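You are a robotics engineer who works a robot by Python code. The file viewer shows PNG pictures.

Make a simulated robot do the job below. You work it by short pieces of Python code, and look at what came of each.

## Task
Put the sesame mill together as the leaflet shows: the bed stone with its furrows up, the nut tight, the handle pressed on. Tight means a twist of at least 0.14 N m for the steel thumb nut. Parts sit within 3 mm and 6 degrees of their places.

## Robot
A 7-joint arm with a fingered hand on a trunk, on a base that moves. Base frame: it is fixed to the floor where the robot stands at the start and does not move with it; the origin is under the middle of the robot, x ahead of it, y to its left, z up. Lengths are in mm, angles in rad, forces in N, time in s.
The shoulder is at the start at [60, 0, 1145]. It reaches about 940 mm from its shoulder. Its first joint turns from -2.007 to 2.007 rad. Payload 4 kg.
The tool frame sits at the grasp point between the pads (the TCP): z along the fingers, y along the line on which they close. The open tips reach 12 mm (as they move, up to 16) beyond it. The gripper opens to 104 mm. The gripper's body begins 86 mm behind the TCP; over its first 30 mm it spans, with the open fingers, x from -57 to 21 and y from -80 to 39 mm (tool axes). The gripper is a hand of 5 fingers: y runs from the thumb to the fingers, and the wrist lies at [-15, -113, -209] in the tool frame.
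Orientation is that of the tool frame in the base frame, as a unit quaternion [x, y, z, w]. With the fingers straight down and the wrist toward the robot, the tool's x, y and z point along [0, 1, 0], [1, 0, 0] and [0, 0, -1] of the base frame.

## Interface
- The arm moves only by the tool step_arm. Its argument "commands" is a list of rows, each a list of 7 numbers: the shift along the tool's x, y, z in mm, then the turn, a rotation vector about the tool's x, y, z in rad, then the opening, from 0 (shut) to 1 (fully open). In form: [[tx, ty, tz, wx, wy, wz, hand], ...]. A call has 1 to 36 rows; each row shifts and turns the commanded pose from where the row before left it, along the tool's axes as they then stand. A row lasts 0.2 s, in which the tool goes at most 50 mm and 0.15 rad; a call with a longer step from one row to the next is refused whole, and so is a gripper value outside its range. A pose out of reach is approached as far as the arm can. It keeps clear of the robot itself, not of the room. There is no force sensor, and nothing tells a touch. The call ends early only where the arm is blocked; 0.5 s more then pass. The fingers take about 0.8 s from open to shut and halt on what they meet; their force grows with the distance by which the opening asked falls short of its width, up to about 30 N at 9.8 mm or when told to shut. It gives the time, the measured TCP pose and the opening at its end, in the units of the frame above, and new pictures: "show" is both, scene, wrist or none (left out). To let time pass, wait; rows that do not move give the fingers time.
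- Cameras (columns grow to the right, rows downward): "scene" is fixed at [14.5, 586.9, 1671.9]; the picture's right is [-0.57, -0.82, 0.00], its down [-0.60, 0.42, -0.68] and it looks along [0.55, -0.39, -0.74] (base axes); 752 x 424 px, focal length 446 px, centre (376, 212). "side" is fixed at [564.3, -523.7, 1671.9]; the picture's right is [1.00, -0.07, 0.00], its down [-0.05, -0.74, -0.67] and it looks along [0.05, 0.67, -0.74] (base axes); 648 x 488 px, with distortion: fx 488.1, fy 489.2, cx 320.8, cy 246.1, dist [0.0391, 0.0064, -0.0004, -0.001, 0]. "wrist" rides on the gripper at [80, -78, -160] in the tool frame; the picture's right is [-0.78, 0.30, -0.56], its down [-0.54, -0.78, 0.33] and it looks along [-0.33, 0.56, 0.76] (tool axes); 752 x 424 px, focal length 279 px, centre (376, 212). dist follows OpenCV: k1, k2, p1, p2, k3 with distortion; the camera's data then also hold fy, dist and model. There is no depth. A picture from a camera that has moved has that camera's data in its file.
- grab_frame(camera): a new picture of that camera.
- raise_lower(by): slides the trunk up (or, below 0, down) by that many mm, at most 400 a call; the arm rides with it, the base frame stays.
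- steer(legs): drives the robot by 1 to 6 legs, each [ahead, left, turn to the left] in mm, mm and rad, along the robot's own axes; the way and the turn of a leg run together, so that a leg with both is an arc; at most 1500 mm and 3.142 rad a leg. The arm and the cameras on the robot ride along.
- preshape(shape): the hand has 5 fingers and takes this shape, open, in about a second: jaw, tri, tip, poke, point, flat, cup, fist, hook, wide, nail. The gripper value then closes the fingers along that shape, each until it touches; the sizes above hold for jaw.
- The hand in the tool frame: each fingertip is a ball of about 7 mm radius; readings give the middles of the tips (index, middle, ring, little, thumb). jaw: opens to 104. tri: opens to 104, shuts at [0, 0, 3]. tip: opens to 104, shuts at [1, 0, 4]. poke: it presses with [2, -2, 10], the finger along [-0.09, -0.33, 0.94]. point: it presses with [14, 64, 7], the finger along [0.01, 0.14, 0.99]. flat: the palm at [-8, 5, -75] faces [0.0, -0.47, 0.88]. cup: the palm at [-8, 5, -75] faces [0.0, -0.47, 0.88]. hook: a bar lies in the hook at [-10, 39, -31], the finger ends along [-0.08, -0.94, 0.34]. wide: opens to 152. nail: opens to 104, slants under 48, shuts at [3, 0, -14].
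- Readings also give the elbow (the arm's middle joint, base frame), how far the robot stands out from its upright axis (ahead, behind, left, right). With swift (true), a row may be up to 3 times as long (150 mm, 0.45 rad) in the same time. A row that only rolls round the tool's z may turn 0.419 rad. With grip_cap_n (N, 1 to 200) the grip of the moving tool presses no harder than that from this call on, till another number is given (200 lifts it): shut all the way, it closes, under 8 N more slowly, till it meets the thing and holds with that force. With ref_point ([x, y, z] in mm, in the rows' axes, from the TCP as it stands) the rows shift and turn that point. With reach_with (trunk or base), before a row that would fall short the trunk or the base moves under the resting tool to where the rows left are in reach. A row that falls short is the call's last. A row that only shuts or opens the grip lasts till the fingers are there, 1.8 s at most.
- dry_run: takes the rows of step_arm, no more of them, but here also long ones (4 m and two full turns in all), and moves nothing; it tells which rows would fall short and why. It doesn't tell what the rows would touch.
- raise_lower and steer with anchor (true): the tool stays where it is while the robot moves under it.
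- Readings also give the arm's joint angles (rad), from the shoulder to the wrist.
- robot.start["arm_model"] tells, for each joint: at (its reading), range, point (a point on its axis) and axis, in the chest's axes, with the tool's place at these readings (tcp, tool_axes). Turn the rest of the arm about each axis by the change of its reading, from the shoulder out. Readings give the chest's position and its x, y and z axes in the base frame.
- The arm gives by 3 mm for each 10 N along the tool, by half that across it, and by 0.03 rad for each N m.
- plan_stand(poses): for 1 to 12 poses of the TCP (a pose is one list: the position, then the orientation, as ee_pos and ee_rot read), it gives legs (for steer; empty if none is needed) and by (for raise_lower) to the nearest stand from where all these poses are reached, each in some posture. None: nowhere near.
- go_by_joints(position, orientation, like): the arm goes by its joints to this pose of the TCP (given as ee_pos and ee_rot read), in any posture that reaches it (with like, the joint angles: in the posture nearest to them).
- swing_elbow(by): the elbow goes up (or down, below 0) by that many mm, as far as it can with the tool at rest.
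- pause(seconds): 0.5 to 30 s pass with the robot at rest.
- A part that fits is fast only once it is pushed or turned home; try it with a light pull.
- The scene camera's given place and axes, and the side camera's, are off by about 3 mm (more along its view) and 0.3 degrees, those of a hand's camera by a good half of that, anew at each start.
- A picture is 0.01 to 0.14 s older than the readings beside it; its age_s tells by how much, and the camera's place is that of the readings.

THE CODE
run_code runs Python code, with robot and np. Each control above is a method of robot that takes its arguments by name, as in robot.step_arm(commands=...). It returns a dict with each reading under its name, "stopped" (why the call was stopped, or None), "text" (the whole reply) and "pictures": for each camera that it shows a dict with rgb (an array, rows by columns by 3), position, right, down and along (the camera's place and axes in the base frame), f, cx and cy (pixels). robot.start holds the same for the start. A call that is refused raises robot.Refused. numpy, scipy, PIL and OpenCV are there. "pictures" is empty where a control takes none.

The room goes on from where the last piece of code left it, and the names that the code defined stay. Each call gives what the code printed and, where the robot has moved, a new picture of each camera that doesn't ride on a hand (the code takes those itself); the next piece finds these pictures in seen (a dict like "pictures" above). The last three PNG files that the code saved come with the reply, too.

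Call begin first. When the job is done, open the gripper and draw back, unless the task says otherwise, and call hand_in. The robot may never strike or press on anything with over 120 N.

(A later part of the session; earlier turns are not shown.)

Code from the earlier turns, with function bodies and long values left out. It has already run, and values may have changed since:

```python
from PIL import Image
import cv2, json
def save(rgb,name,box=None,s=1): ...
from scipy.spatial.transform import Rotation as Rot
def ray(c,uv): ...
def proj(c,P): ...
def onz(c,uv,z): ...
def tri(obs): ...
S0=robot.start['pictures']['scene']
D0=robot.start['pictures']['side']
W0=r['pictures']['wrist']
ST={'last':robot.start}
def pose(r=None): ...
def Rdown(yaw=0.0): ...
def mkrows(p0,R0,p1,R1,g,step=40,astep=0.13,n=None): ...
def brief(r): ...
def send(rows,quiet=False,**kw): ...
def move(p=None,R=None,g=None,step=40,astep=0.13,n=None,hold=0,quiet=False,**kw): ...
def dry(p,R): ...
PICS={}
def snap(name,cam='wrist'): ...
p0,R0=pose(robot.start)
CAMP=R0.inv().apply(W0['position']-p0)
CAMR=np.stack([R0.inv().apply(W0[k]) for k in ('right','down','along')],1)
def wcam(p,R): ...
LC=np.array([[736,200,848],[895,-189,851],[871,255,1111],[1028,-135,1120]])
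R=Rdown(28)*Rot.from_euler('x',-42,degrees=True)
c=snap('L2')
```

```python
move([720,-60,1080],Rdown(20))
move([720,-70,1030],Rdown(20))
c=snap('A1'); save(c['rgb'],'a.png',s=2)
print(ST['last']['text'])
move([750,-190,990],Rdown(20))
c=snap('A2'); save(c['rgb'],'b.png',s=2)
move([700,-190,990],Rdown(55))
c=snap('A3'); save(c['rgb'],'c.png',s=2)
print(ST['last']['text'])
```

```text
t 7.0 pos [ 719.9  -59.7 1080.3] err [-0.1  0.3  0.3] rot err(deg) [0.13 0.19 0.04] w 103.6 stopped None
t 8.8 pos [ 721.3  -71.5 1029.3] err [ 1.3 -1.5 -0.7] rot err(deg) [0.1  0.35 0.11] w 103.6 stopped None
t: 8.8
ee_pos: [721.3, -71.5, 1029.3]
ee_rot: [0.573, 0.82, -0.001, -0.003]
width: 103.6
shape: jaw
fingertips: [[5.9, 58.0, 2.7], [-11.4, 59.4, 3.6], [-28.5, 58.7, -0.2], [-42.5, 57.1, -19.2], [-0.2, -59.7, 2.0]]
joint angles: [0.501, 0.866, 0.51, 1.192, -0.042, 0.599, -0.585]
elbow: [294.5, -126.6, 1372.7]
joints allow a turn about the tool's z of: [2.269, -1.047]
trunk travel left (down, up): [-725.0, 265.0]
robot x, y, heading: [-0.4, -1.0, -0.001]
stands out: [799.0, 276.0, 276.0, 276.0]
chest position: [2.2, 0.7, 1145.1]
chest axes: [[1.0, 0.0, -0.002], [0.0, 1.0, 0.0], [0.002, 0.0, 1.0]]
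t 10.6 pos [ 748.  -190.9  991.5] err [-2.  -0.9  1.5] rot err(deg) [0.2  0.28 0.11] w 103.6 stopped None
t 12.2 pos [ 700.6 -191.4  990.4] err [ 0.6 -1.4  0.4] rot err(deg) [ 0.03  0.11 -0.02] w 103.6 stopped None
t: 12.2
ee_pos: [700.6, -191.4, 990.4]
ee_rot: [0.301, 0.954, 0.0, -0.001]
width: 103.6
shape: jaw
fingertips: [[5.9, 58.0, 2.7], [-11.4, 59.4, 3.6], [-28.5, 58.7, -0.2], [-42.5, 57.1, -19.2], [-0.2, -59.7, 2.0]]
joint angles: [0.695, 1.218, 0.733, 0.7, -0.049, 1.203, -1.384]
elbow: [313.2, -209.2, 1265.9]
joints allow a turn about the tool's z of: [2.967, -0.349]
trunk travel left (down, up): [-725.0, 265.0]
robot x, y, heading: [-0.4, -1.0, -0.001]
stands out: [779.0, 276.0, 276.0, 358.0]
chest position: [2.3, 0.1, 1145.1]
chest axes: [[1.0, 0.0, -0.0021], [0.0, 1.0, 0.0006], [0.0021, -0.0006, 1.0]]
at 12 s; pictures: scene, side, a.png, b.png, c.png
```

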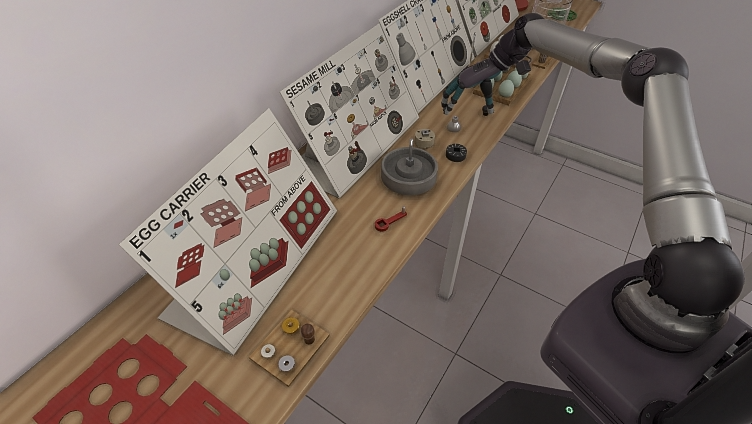

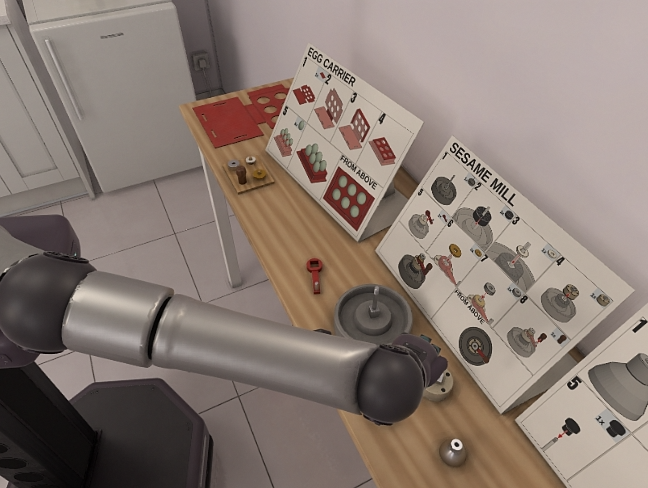

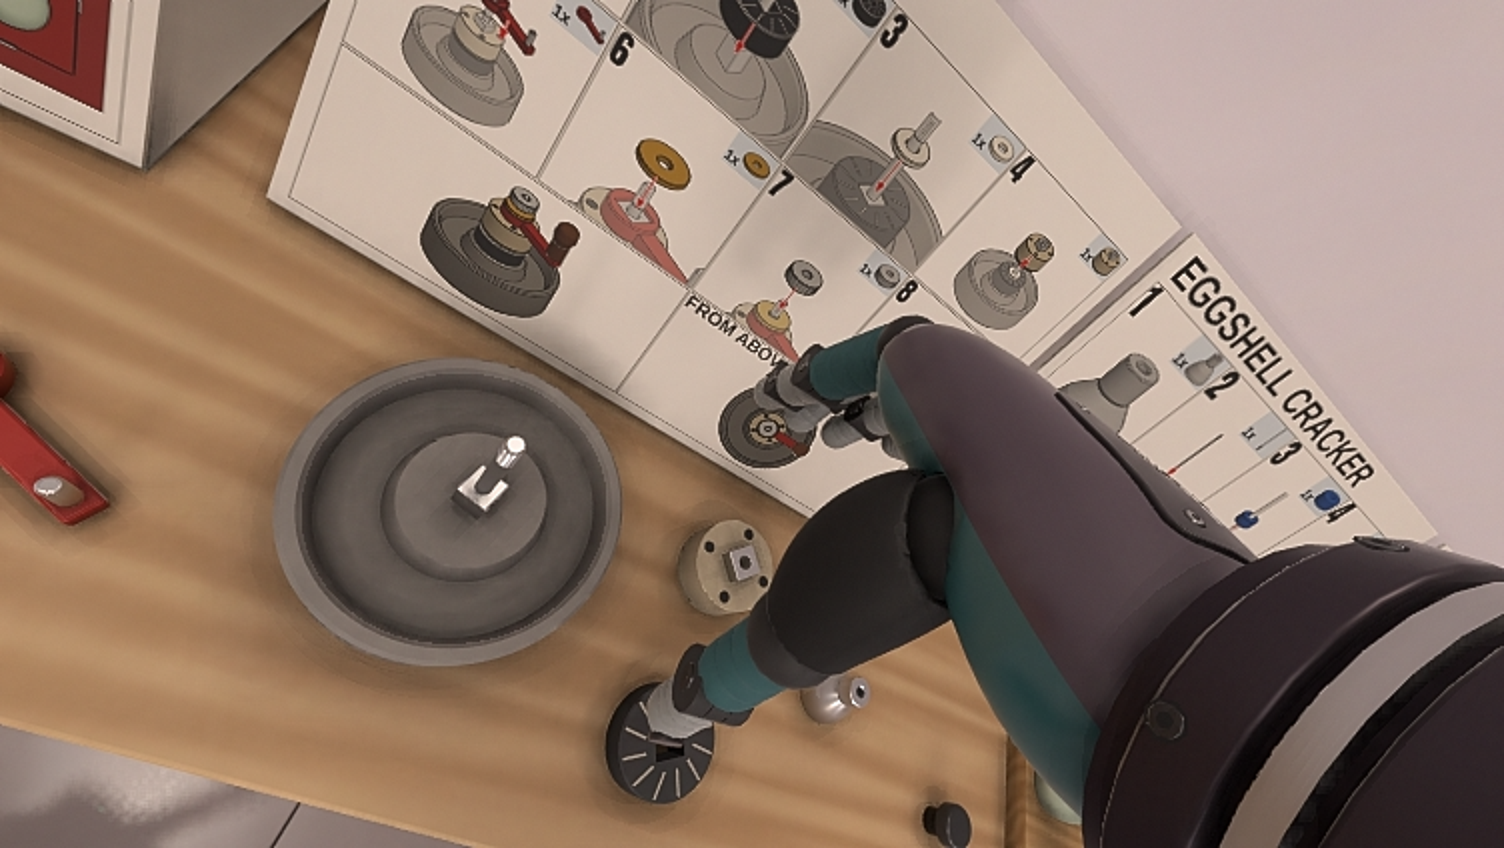

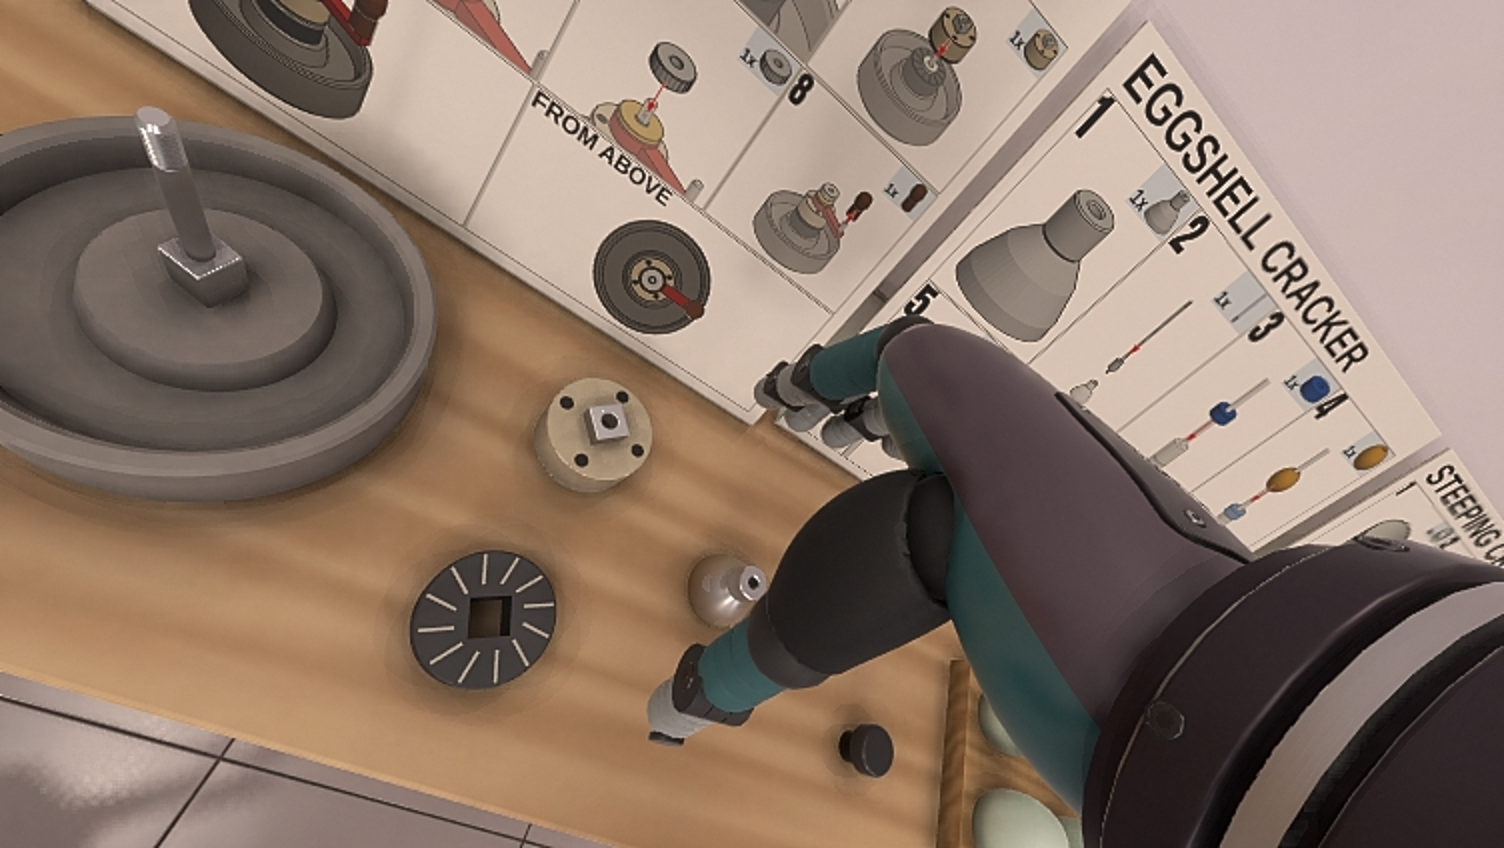

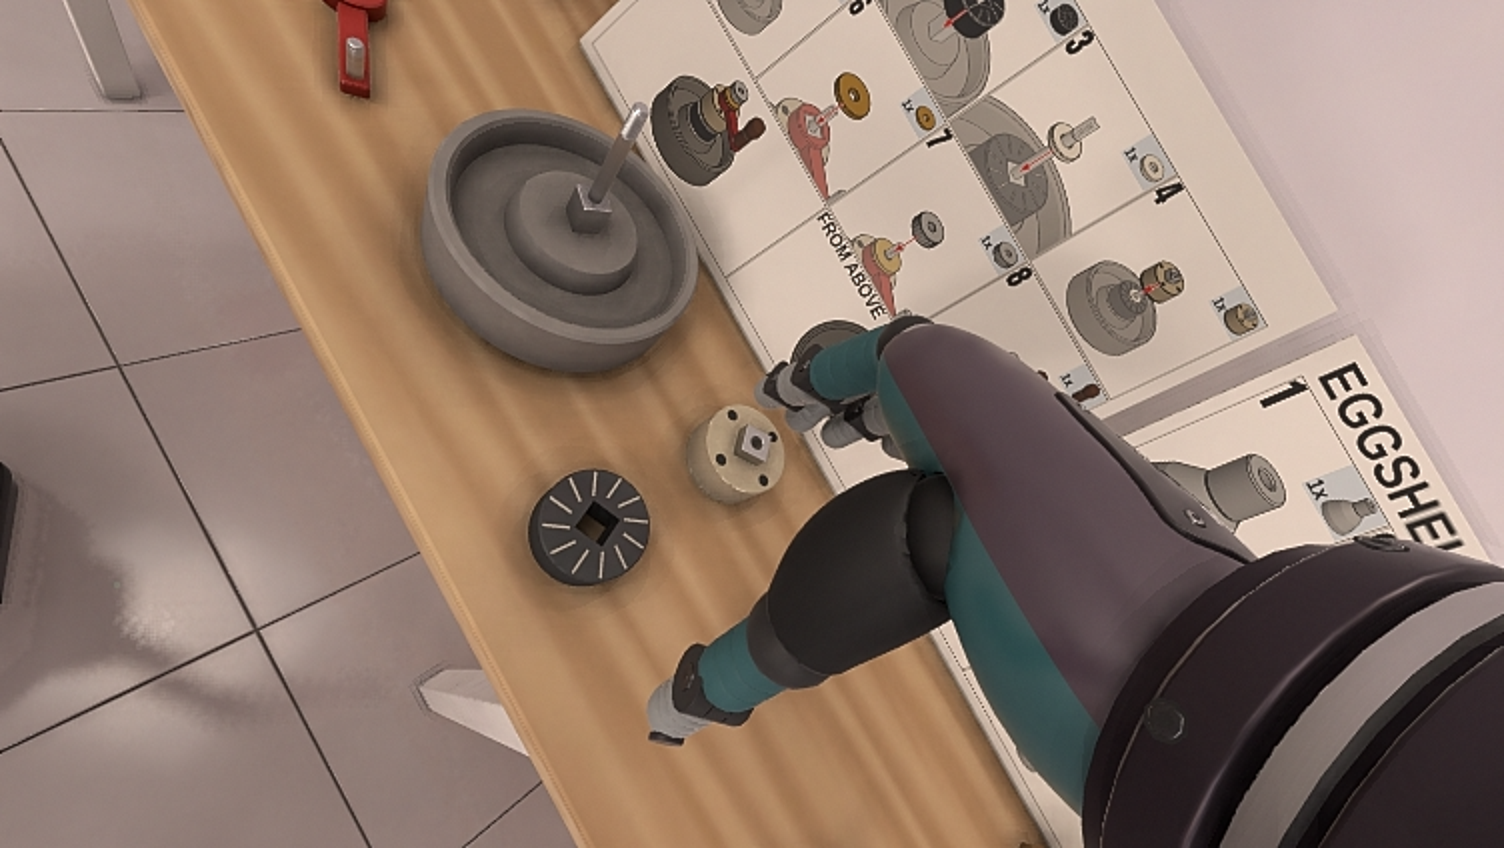

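```python
views=[('A4',[680,-100,1030],55),('A5',[660,-20,1030],45),('A6',[640,20,1030],0),('A7',[690,-120,1030],-15),('A8',[640,-50,1020],-25),('A9',[620,80,1000],20),('A10',[600,100,960],-10)]
move([690,-150,1040],Rdown(55),quiet=True)
for n,p,y in views:
    move(p,Rdown(y)); snap(n)
def sheet(names,fn,s=1,cols=2,box=None):
    ims=[Image.fromarray(PICS[n]['rgb']) for n in names]
    if box: ims=[i.crop(box) for i in ims]
    ims=[i.resize((int(i.width*s),int(i.height*s)),Image.BICUBIC) for i in ims]
    w,h=ims[0].size; rows=(len(ims)+cols-1)//cols
    o=Image.new('RGB',(w*cols,h*rows))
    for i,im in enumerate(ims): o.paste(im,((i%cols)*w,(i//cols)*h))
    o.save(fn)
sheet([v[0] for v in views],'a.png')
print(ST['last']['text'])
```

```text
t 14.1 pos [ 680.8 -102.1 1032.2] err [ 0.8 -2.1  2.2] rot err(deg) [-0.04  0.25 -0.02] w 103.6 stopped None
t 15.2 pos [ 662.2  -20.6 1031.5] err [ 2.2 -0.6  1.5] rot err(deg) [ 0.15  0.06 -0.18] w 103.6 stopped None
t 17.9 pos [ 640.7   21.9 1030.2] err [0.7 1.9 0.2] rot err(deg) [-0.08 -0.24  0.32] w 103.6 stopped None
t 19.2 pos [ 688.8 -122.2 1025.9] err [-1.2 -2.2 -4.1] rot err(deg) [0.04 0.32 0.05] w 103.6 stopped None
t 20.5 pos [ 638.4  -51.8 1019. ] err [-1.6 -1.8 -1. ] rot err(deg) [ 0.12 -0.19 -0.07] w 103.6 stopped None
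t 22.5 pos [ 619.6   79.2 1001. ] err [-0.4 -0.8  1. ] rot err(deg) [-0.07 -0.09 -0.05] w 103.6 stopped None
t 24.0 pos [598.5  98.7 958. ] err [-1.5 -1.3 -2. ] rot err(deg) [ 0.41  0.05 -0.07] w 103.6 stopped None
t: 24.0
ee_pos: [598.5, 98.7, 958.0]
ee_rot: [0.766, 0.642, 0.002, -0.003]
width: 103.6
shape: jaw
fingertips: [[5.9, 58.0, 2.7], [-11.4, 59.4, 3.6], [-28.5, 58.7, -0.2], [-42.5, 57.1, -19.2], [-0.2, -59.7, 2.0]]
joint angles: [-0.599, 0.668, -0.469, 1.798, 0.063, 0.14, 0.422]
elbow: [239.3, 122.9, 1418.7]
joints allow a turn about the tool's z of: [2.793, -3.665]
trunk travel left (down, up): [-725.0, 265.0]
robot x, y, heading: [-0.4, -1.0, -0.001]
stands out: [674.0, 276.0, 276.0, 276.0]
chest position: [1.0, 0.9, 1144.7]
chest axes: [[1.0, 0.0, -0.0015], [0.0, 1.0, -0.0011], [0.0015, 0.0011, 1.0]]
at 24 s; pictures: scene, side, a.png
```

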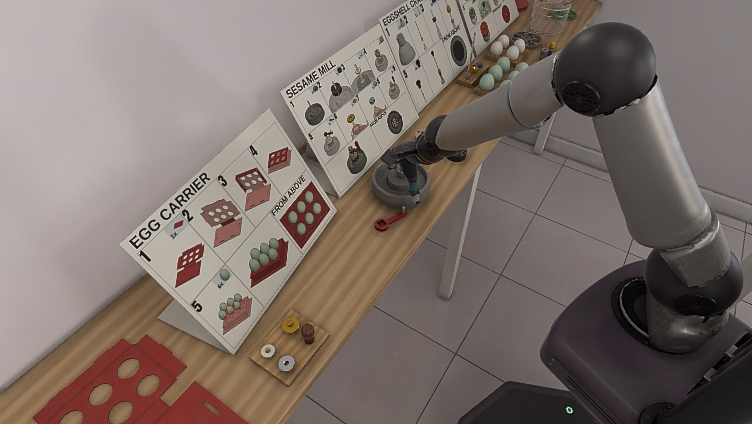

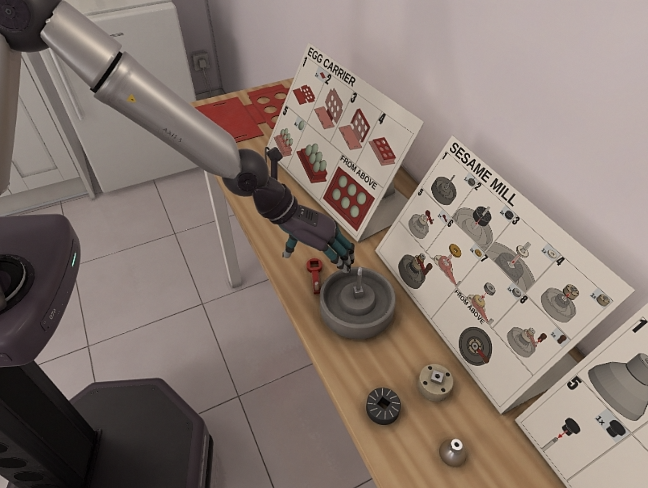

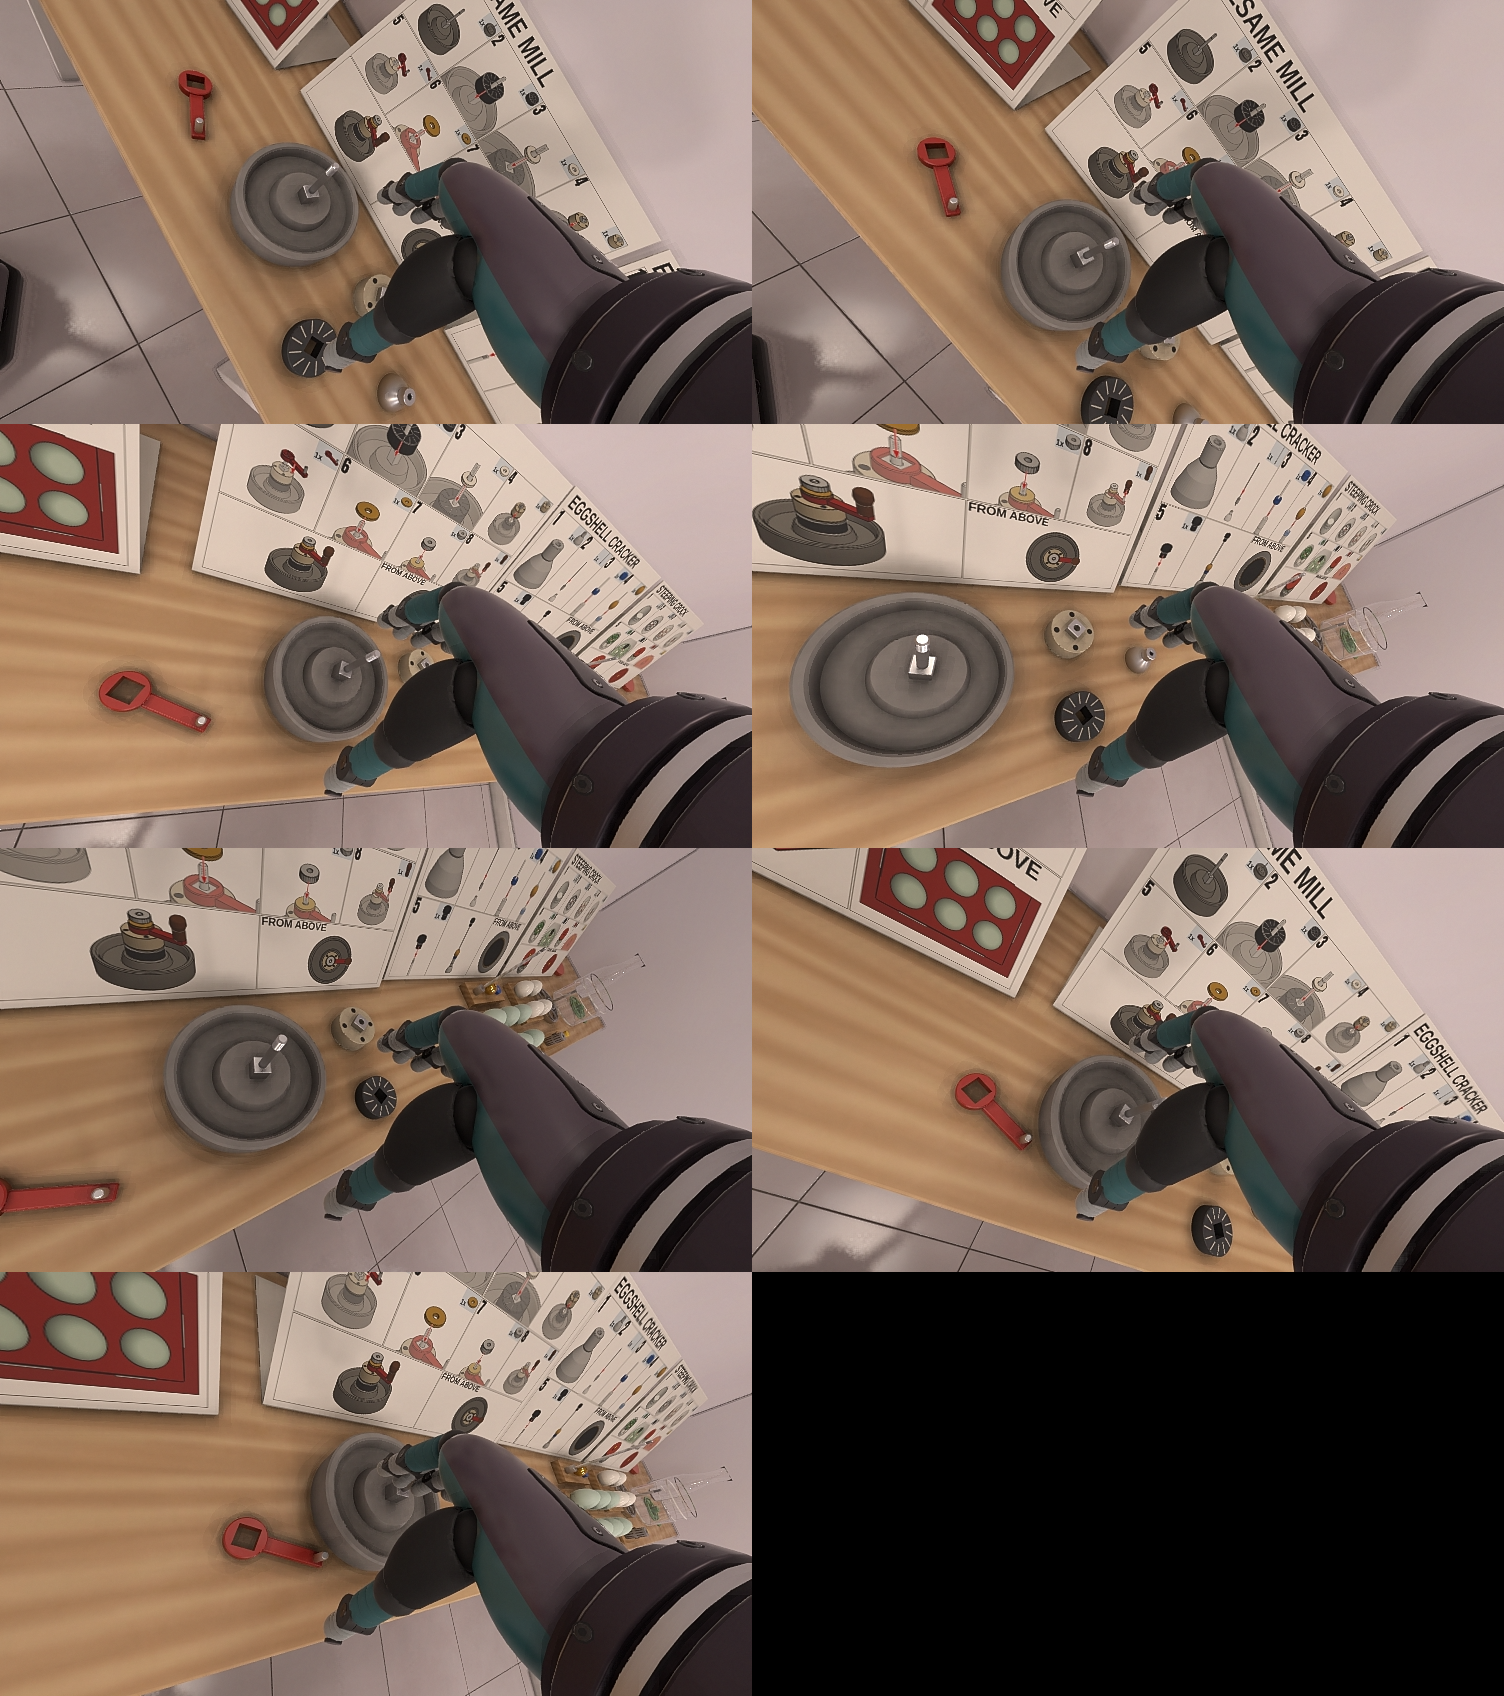

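```python
print('top',tri([(PICS['A1'],(515/2,444/2)),(PICS['A2'],(153/2,117/2)),(PICS['A3'],(639/2,109/2)),(PICS['A7'],(922-752,638-424)),(PICS['A4'],(334,167))]))
move([570,100,1040],step=25)
print(ST['last']['text'])
sheet(['A6','A8','A9','A10'],'a.png',s=3,box=(150,130,450,380))
```

```text
top (array([699.8 ,   0.22, 976.05]), array([1.06, 1.82, 0.84, 2.69, 2.33]))
t 25.3 pos [ 568.8   98.1 1041.2] err [-1.2 -1.9  1.2] rot err(deg) [-0.06  0.25 -0.07] w 103.6 stopped None
t: 25.3
ee_pos: [568.8, 98.1, 1041.2]
ee_rot: [0.766, 0.642, -0.002, -0.001]
width: 103.6
shape: jaw
fingertips: [[5.9, 58.0, 2.7], [-11.4, 59.4, 3.6], [-28.5, 58.7, -0.2], [-42.5, 57.1, -19.2], [-0.2, -59.7, 2.0]]
joint angles: [-0.749, 0.456, -0.613, 1.854, -0.007, 0.309, 0.445]
elbow: [172.3, 104.5, 1459.0]
joints allow a turn about the tool's z of: [2.793, -3.665]
trunk travel left (down, up): [-725.0, 265.0]
robot x, y, heading: [-0.4, -1.0, -0.001]
stands out: [644.0, 276.0, 276.0, 276.0]
chest position: [0.8, 1.0, 1144.7]
chest axes: [[1.0, 0.0, -0.0013], [0.0, 1.0, -0.0012], [0.0013, 0.0012, 1.0]]
at 25 s; pictures: scene, side, a.png
```

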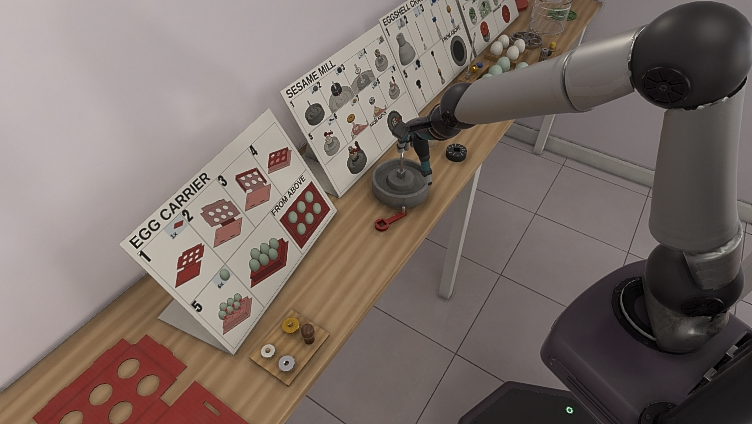

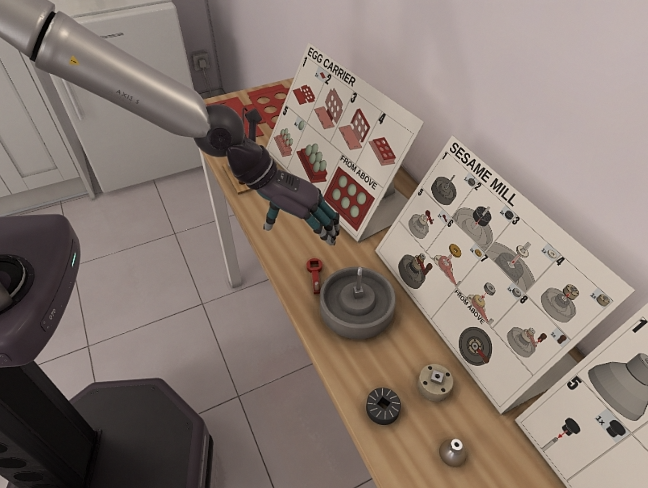

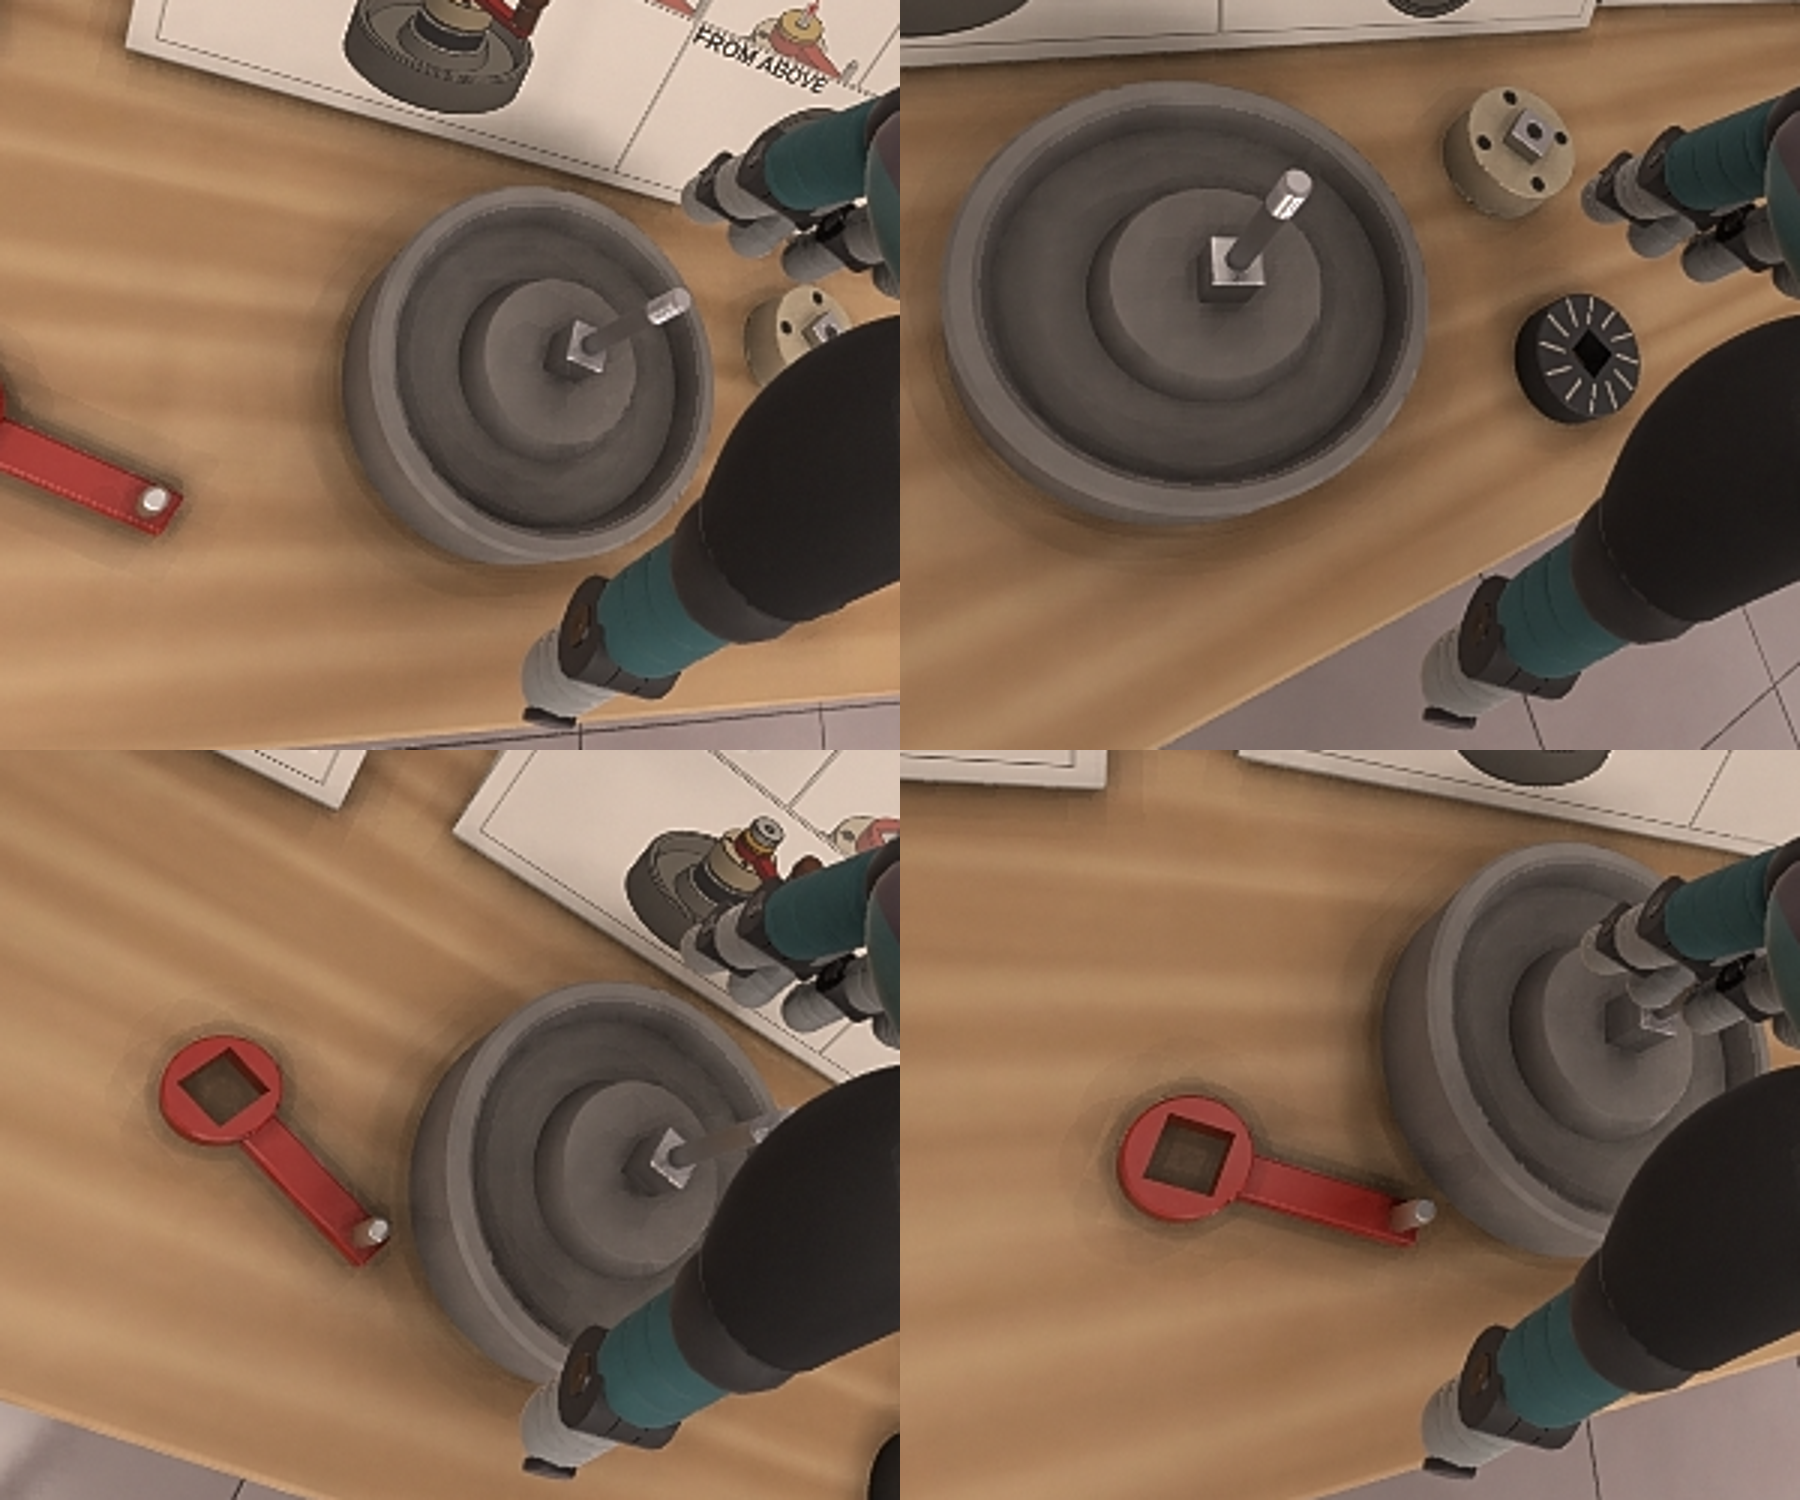

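```python
from scipy.optimize import least_squares
from scipy.sparse import lil_matrix
import time
W0['p'],W0['R']=pose(robot.start); PICS['W0']=dict(W0)
HM=np.ones((424,752),np.uint8)*255
cv2.fillPoly(HM,[np.array([(372,190),(400,165),(455,150),(500,170),(560,215),(630,265),(700,260),(752,280),(752,424),(535,424),(470,320),(420,350),(340,380),(318,372),(320,340),(370,295),(395,250),(415,230),(390,222)])],0)
sift=cv2.SIFT_create(contrastThreshold=0.02)
def feats(c):
    g=cv2.cvtColor(c['rgb'],cv2.COLOR_RGB2GRAY)
    g2=cv2.resize(g,None,fx=2,fy=2,interpolation=cv2.INTER_CUBIC)
    k,d=sift.detectAndCompute(g2,cv2.resize(HM,None,fx=2,fy=2,interpolation=cv2.INTER_NEAREST))
    return (np.array([p.pt for p in k])-0.25+0.5)/2-0.5,d
names=['W0','L1','L2']+['A%d'%i for i in range(1,11)]
t0=time.time()
F={n:feats(PICS[n]) for n in names}
print({n:len(F[n][0]) for n in names},time.time()-t0)
for n in names:
    c=PICS[n]; print(n, c['R'].inv().apply(c['position']-c['p']), c['R'].inv().apply(c['along']))
```

```text
{'W0': 5494, 'L1': 4712, 'L2': 5633, 'A1': 5022, 'A2': 5329, 'A3': 4639, 'A4': 3977, 'A5': 3775, 'A6': 5645, 'A7': 6526, 'A8': 5091, 'A9': 5012, 'A10': 5193} 17.161455631256104
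W0 [  79.   -77.5 -159.6] [-0.33  0.56  0.76]
L1 [  80.05  -78.73 -159.52] [-0.33  0.56  0.76]
L2 [  79.36  -79.52 -161.75] [-0.33  0.56  0.76]
A1 [  78.76  -80.49 -157.8 ] [-0.33  0.56  0.76]
A2 [  79.7   -78.79 -159.64] [-0.33  0.56  0.76]
A3 [  79.91  -78.35 -158.5 ] [-0.33  0.55  0.76]
A4 [  78.58  -80.24 -158.2 ] [-0.33  0.56  0.76]
A5 [  81.06  -79.28 -159.07] [-0.34  0.56  0.76]
A6 [  77.63  -79.59 -158.25] [-0.33  0.56  0.76]
A7 [  80.87  -78.63 -160.12] [-0.33  0.56  0.76]
A8 [  80.32  -77.38 -159.2 ] [-0.34  0.55  0.76]
A9 [  79.07  -78.58 -158.62] [-0.33  0.56  0.76]
A10 [  79.58  -77.83 -161.3 ] [-0.34  0.56  0.76]
at 25 s; pictures: none, as the robot has not moved
```

```python
RL=Rdown(28)*Rot.from_euler('x',-42,degrees=True)
cmds={'W0':pose(robot.start),'L1':([810,-10,1070],RL),'L2':([850,-110,1070],RL),'A1':([720,-70,1030],Rdown(20)),'A2':([750,-190,990],Rdown(20)),'A3':([700,-190,990],Rdown(55))}
for n,p,y in views: cmds[n]=(p,Rdown(y))
for n in names: PICS[n]['cp']=np.array(cmds[n][0],float); PICS[n]['cR']=cmds[n][1]
def camM(c):
    M=np.stack([c['right'],c['down'],c['along']],1); return Rot.from_matrix(M)
def rays(c,uv):
    d=np.c_[(uv[:,0]-c['cx'])/c['f'],(uv[:,1]-c['cy'])/c['f'],np.ones(len(uv))]
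    d=camM(c).apply(d); return d/np.linalg.norm(d,axis=1)[:,None]
bf=cv2.FlannBasedMatcher(dict(algorithm=1,trees=4),dict(checks=48))
def match(a,b):
    ms=bf.knnMatch(F[a][1],F[b][1],k=2)
    ms=[(m.queryIdx,m.trainIdx) for m,n in ms if m.distance<0.72*n.distance]
    if not ms: return []
    ms=np.array(ms)
    da=rays(PICS[a],F[a][0][ms[:,0]]);db=rays(PICS[b],F[b][0][ms[:,1]])
    B=PICS[b]['position']-PICS[a]['position']
    n=np.cross(B,da);n/=np.linalg.norm(n,axis=1)[:,None]
    e=np.abs((n*db).sum(1))*279
    return ms[e<4]
par={}
def find(x):
    while par.setdefault(x,x)!=x: x=par[x]
    return x
t0=time.time()
for i,a in enumerate(names):
    for b in names[i+1:]:
        for u,v in match(a,b):
            par[find((a,u))]=find((b,v))
tr={}
for x in list(par): tr.setdefault(find(x),[]).append(x)
tracks=[]
for t in tr.values():
    if len(t)<3 or len({n for n,_ in t})<len(t): continue
    obs=[(PICS[n],F[n][0][i]) for n,i in t]
    P,e=tri(obs)
    if e.max()<5 and 830<P[2]<1200 and P[0]<1300 and np.hypot(P[0]-690,P[1]-20)>105: tracks.append((t,P))
print(len(tracks),time.time()-t0,{n:sum(any(x[0]==n for x in t) for t,_ in tracks) for n in names})
```

```text
1779 25.48926091194153 {'W0': 637, 'L1': 562, 'L2': 574, 'A1': 757, 'A2': 448, 'A3': 510, 'A4': 445, 'A5': 402, 'A6': 874, 'A7': 593, 'A8': 471, 'A9': 560, 'A10': 416}
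at 25 s; pictures: none, as the robot has not moved
```

```python
ci={n:i for i,n in enumerate(names)}
oc=[];op=[];ouv=[]
for j,(t,P) in enumerate(tracks):
    for n,i in t: oc.append(ci[n]);op.append(j);ouv.append(F[n][0][i])
oc=np.array(oc);op=np.array(op);ouv=np.array(ouv)
C0=np.array([PICS[n]['position'] for n in names]);R0s=Rot.concatenate([camM(PICS[n]) for n in names])
PP=np.array([P for _,P in tracks])
def skew(v):
    z=np.zeros(len(v));return np.stack([np.stack([z,-v[:,2],v[:,1]],1),np.stack([v[:,2],z,-v[:,0]],1),np.stack([-v[:,1],v[:,0],z],1)],1)
import scipy.sparse as sp, scipy.sparse.linalg as spl
def ba(C,Rs,PP,intr,iters=12,sp_=3.0,sr=0.006):
    nc=len(C);npt=len(PP);C=C.copy();PP=PP.copy();intr=np.array(intr,float)
    for it in range(iters):
        M=Rs.as_matrix()[oc]; X=np.einsum('nji,nj->ni',M,PP[op]-C[oc])
        xy=X[:,:2]/X[:,2:]; f=intr[0]
        res=f*xy+intr[1:3]-ouv
        e=np.linalg.norm(res,axis=1); w=1/np.sqrt(1+(e/(0.4 if it>2 else 2))**2)/0.3
        J=np.zeros((len(X),2,3));J[:,0,0]=J[:,1,1]=f/X[:,2];J[:,:,2]=-f*xy/X[:,2:]
        JP=J@M.transpose(0,2,1);JR=J@skew(X)
        Ji=np.zeros((len(X),2,3));Ji[:,:,0]=xy;Ji[:,0,1]=1;Ji[:,1,2]=1
        vals=np.concatenate([-JP,JR,JP,Ji],2)*w[:,None,None]
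        cols=np.concatenate([oc[:,None]*6+np.arange(6),nc*6+3+op[:,None]*3+np.arange(3),np.tile(nc*6+np.arange(3),(len(X),1))],1)
        rows=np.arange(2*len(X)).reshape(-1,2,1)+np.zeros((1,1,12),int)
        A=sp.csr_matrix((vals.ravel(),(rows.ravel(),np.repeat(cols[:,None,:],2,1).ravel())),shape=(2*len(X),nc*6+3+npt*3))
        pw=np.r_[np.tile([1/sp_]*3+[1/sr]*3,nc),[1/0.01,1/0.01,1/0.01],np.zeros(npt*3)]
        pr=np.r_[np.c_[C-C0,(R0s.inv()*Rs).as_rotvec()].ravel(),intr-[279.2,375.5,211.5],np.zeros(npt*3)]
        H=(A.T@A+sp.diags(pw**2+1e-6)).tocsc();g=A.T@(res*w[:,None]).ravel()+pw**2*pr
        dx=-spl.spsolve(H,g)
        d=dx[:nc*6].reshape(nc,6);C+=d[:,:3];Rs=Rs*Rot.from_rotvec(d[:,3:]);intr+=dx[nc*6:nc*6+3];PP+=dx[nc*6+3:].reshape(-1,3)
    return C,Rs,PP,intr,e
t0=time.time()
C,Rs,PP2,intr,e=ba(C0,R0s,PP,[279.2,375.5,211.5])
print(time.time()-t0,intr,np.median(e),np.percentile(e,90))
for i,n in enumerate(names):
    c=PICS[n]
    print(n,'cam',C[i]-c['position'],np.degrees((camM(c).inv()*Rs[i]).as_rotvec()),'in meas',c['R'].inv().apply(C[i]-c['p']),'in cmd',c['cR'].inv().apply(C[i]-c['cp']))
```

```text
7.930582046508789 [279.2 375.5 211.5] 0.1497415590903561 0.5962912350055484
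W0 cam [-0.02  0.07 -0.22] [-0.02  0.01 -0.04] in meas [  79.07  -77.52 -159.38] in cmd [  79.07  -77.52 -159.38]
L1 cam [ 0.19 -0.76  0.58] [-0.1  -0.04  0.  ] in meas [  79.3   -78.48 -160.08] in cmd [  79.34  -80.4  -160.64]
L2 cam [ 0.99  0.51 -0.81] [-0.    0.16 -0.07] in meas [  79.34  -79.23 -160.41] in cmd [  79.08  -78.01 -160.11]
A1 cam [0.37 0.92 0.8 ] [-0.02 -0.05  0.03] in meas [  79.5   -79.82 -158.6 ] in cmd [  76.89  -78.46 -158.6 ]
A2 cam [-0.12 -0.36 -0.02] [0.11 0.07 0.01] in meas [  79.4   -79.02 -159.62] in cmd [  78.3   -80.81 -161.78]
A3 cam [-0.5  -0.48 -0.1 ] [0.29 0.06 0.06] in meas [  80.04  -79.03 -158.4 ] in cmd [  78.48  -79.71 -159.  ]
A4 cam [-0.26  1.16  0.13] [0.1  0.04 0.01] in meas [  79.46  -79.44 -158.33] in cmd [  77.12  -80.18 -161.03]
A5 cam [ 0.4  -0.63 -0.45] [ 0.09 -0.11  0.11] in meas [  80.33  -79.43 -158.63] in cmd [  78.18  -78.22 -160.25]
A6 cam [0.69 0.1  1.12] [-0.13  0.07 -0.07] in meas [  77.73  -78.89 -159.37] in cmd [  79.4   -79.31 -159.12]
A7 cam [-1.13 -0.62 -0.65] [-0.09  0.08 -0.06] in meas [  79.97  -79.56 -159.47] in cmd [  77.59  -79.32 -155.75]
A8 cam [-0.91  0.12 -0.1 ] [ 0.08  0.12 -0.16] in meas [  80.04  -78.25 -159.1 ] in cmd [  77.29  -79.19 -158.2 ]
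A9 cam [ 0.28 -0.33 -0.17] [0.02 0.08 0.04] in meas [  78.67  -78.42 -158.44] in cmd [  78.38  -79.18 -159.23]
A10 cam [ 0.01  0.29 -0.12] [-0.04  0.01 -0.06] in meas [  79.87  -77.88 -161.17] in cmd [  77.3   -78.71 -159.88]
at 25 s; pictures: none, as the robot has not moved
```

```python
def setcam(c,Cc,Rc):
    c.setdefault('raw',{k:np.array(c[k]) for k in('position','right','down','along')})
    M=Rc.as_matrix(); c['position']=np.array(Cc);c['right'],c['down'],c['along']=M[:,0],M[:,1],M[:,2];c['cx']=375.5;c['cy']=211.5
for i,n in enumerate(names): setcam(PICS[n],C[i],Rs[i])
ge=np.zeros(len(PP2));np.maximum.at(ge,op,e)
MAPP=[];MAPD=[]
for j,(t,_) in enumerate(tracks):
    if ge[j]<0.7:
        for n,i in t: MAPP.append(PP2[j]);MAPD.append(F[n][1][i])
MAPP=np.array(MAPP);MAPD=np.array(MAPD);print(MAPP.shape)
from scipy.spatial import cKDTree
def localize(c,verbose=True):
    raw=c.get('raw') or {k:np.array(c[k]) for k in('position','right','down','along')}
    Cp=raw['position'];Rp=camM(raw)
    uv,d=feats(c); c['F']=(uv,d)
    setcam(c,Cp,Rp)
    X=Rp.inv().apply(MAPP-Cp);ok=X[:,2]>50
    pu=279.2*X[:,:2]/X[:,2:]+[375.5,211.5]
    tree=cKDTree(uv);best={}
    for j in np.where(ok&(pu[:,0]>0)&(pu[:,0]<752)&(pu[:,1]>0)&(pu[:,1]<424))[0]:
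        l=tree.query_ball_point(pu[j],5)
        if not l: continue
        dd=np.linalg.norm(d[l]-MAPD[j],axis=1);k=np.argmin(dd)
        if dd[k]<200 and (l[k] not in best or best[l[k]][0]>dd[k]): best[l[k]]=(dd[k],j)
    I=np.array(list(best),int);J=np.array([best[i][1] for i in I],int)
    if len(I)<15:
        print('localize: few',len(I)); return c
    def f(x):
        X=(Rp*Rot.from_rotvec(x[3:])).inv().apply(MAPP[J]-Cp-x[:3])
        return np.r_[((279.2*X[:,:2]/X[:,2:]+[375.5,211.5]-uv[I])/0.3).ravel(),x[:3]/1.0,x[3:]/0.003]
    s=least_squares(f,np.zeros(6),loss='soft_l1',x_scale=[1,1,1,.003,.003,.003])
    s=least_squares(f,s.x,loss='cauchy',x_scale=[1,1,1,.003,.003,.003])
    setcam(c,Cp+s.x[:3],Rp*Rot.from_rotvec(s.x[3:]))
    if verbose: print('loc n',len(I),'med px %.2f'%np.median(np.linalg.norm(s.fun[:-6].reshape(-1,2),axis=1)*.3),'shift',s.x[:3],'rot',np.degrees(s.x[3:]))
    return c
def look(name,loc=True):
    c=snap(name); c['cp']=ST['p'].copy(); c['cR']=ST['R']
    return localize(c) if loc else c
def ortho(c,ctr,half=40,s=8,grid=10):
    # top view on the plane z=ctr[2]; picture up = +x, picture left = +y
    n=int(2*half*s);a=(np.arange(n)+.5)/s-half
    V,U=np.meshgrid(a,a,indexing='ij')
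    P=np.stack([ctr[0]-V,ctr[1]-U,np.full_like(U,ctr[2])],-1).reshape(-1,3)
    uv=proj(c,P).reshape(n,n,2).astype(np.float32)
    im=cv2.remap(np.ascontiguousarray(c['rgb']),uv[...,0],uv[...,1],cv2.INTER_CUBIC)
    if grid:
        for g in np.arange(-(half//grid)*grid,half+1,grid):
            for h in np.arange(-(half//grid)*grid,half+1,grid):
                cv2.drawMarker(im,(int((g+half)*s),int((h+half)*s)),(0,255,0) if (g or h) else (255,0,255),cv2.MARKER_CROSS,7,1)
    return im
def tile(ims,fn,cols=3):
    h=max(i.shape[0] for i in ims);w=max(i.shape[1] for i in ims);rows=(len(ims)+cols-1)//cols
    o=np.zeros((h*rows,w*min(cols,len(ims)),3),np.uint8)
    for i,im in enumerate(ims): o[(i//cols)*h:(i//cols)*h+im.shape[0],(i%cols)*w:(i%cols)*w+im.shape[1]]=im
    Image.fromarray(o).save(fn)
def zoom(c,ctr,half=40,s=6,curves=(),pts=()):
    # enlarged crop round a 3D point (or pixel), with 3D curves drawn
    u,v=(proj(c,ctr)[0] if len(ctr)==3 else ctr)
    u0,v0=int(round(u))-half,int(round(v))-half
    M=np.array([[s,0,-u0*s+(s-1)/2],[0,s,-v0*s+(s-1)/2]],float)
    im=cv2.warpAffine(np.ascontiguousarray(c['rgb']),M,(2*half*s,2*half*s),flags=cv2.INTER_CUBIC)
    cols=[(0,255,0),(0,255,255),(255,0,255),(255,255,0),(0,128,255)]
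    for k,cu in enumerate(curves):
        q=proj(c,cu)*s+M[:,2]
        cv2.polylines(im,[np.round(q*16).astype(np.int32)],False,cols[k%5],1,cv2.LINE_AA,4)
    for P in pts:
        q=proj(c,P)[0]*s+M[:,2]; cv2.drawMarker(im,(int(round(q[0])),int(round(q[1]))),(255,0,0),cv2.MARKER_CROSS,9,1)
    cv2.putText(im,f'{u0},{v0} x{s}',(4,14),0,0.5,(255,255,255),1)
    return im
def circ(ctr,r,n=72):
    a=np.linspace(0,2*np.pi,n+1);return np.array(ctr)+np.c_[r*np.cos(a),r*np.sin(a),0*a]
def sq(ctr,w,yaw):
    a=np.radians(yaw+45+90*np.arange(5));return np.array(ctr)+w/2**.5*np.c_[np.cos(a),np.sin(a),0*a]
def px(u,v): return ((u+.5)/2-.5,(v+.5)/2-.5)
print('bed',tri([(PICS['A2'],px(490,616)),(PICS['A3'],px(597,524)),(PICS['A8'],(150+(1592-900)/3-.3,130+354/3-.3))]))
print('runner boss',tri([(PICS['A2'],px(610,421)),(PICS['A3'],px(756,442)),(PICS['A1'],px(745,563)),(PICS['A8'],(150+(1535-900)/3-.3,130+131/3-.3))]))
print('top',tri([(PICS['A1'],px(515,444)),(PICS['A2'],px(153,117)),(PICS['A3'],px(639,109)),(PICS['A8'],(150+(1298-900)/3-.3,130+183/3-.3))]))
m=(PP2[:,2]<860)&(ge<.7);print(np.sort(PP2[m,2]))
```

```text
(5389, 3)
bed (array([ 693.64, -166.61,  873.48]), array([0.63, 0.31, 0.49]))
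runner boss (array([ 791.86, -131.45,  889.85]), array([0.42, 0.25, 0.33, 0.15]))
top (array([698.68,  -0.56, 978.63]), array([0.6 , 0.48, 0.97, 0.41]))
[852.8  854.04 854.71 854.83 856.17 857.51 858.27]
at 25 s; pictures: none, as the robot has not moved
```

```python
tile([ortho(PICS[n],[693.6,-166.6,873.5],36,7) for n in ['A2','A3','A7']]+[ortho(PICS[n],[791.9,-131.5,889.8],36,7) for n in ['A2','A3','A7']],'a.png')
tile([zoom(PICS[n],[698.7,-.5,945],65,5) for n in ['A2','A3','A4','A8']],'b.png',2)
```

```text
at 25 s; pictures: a.png, b.png
```

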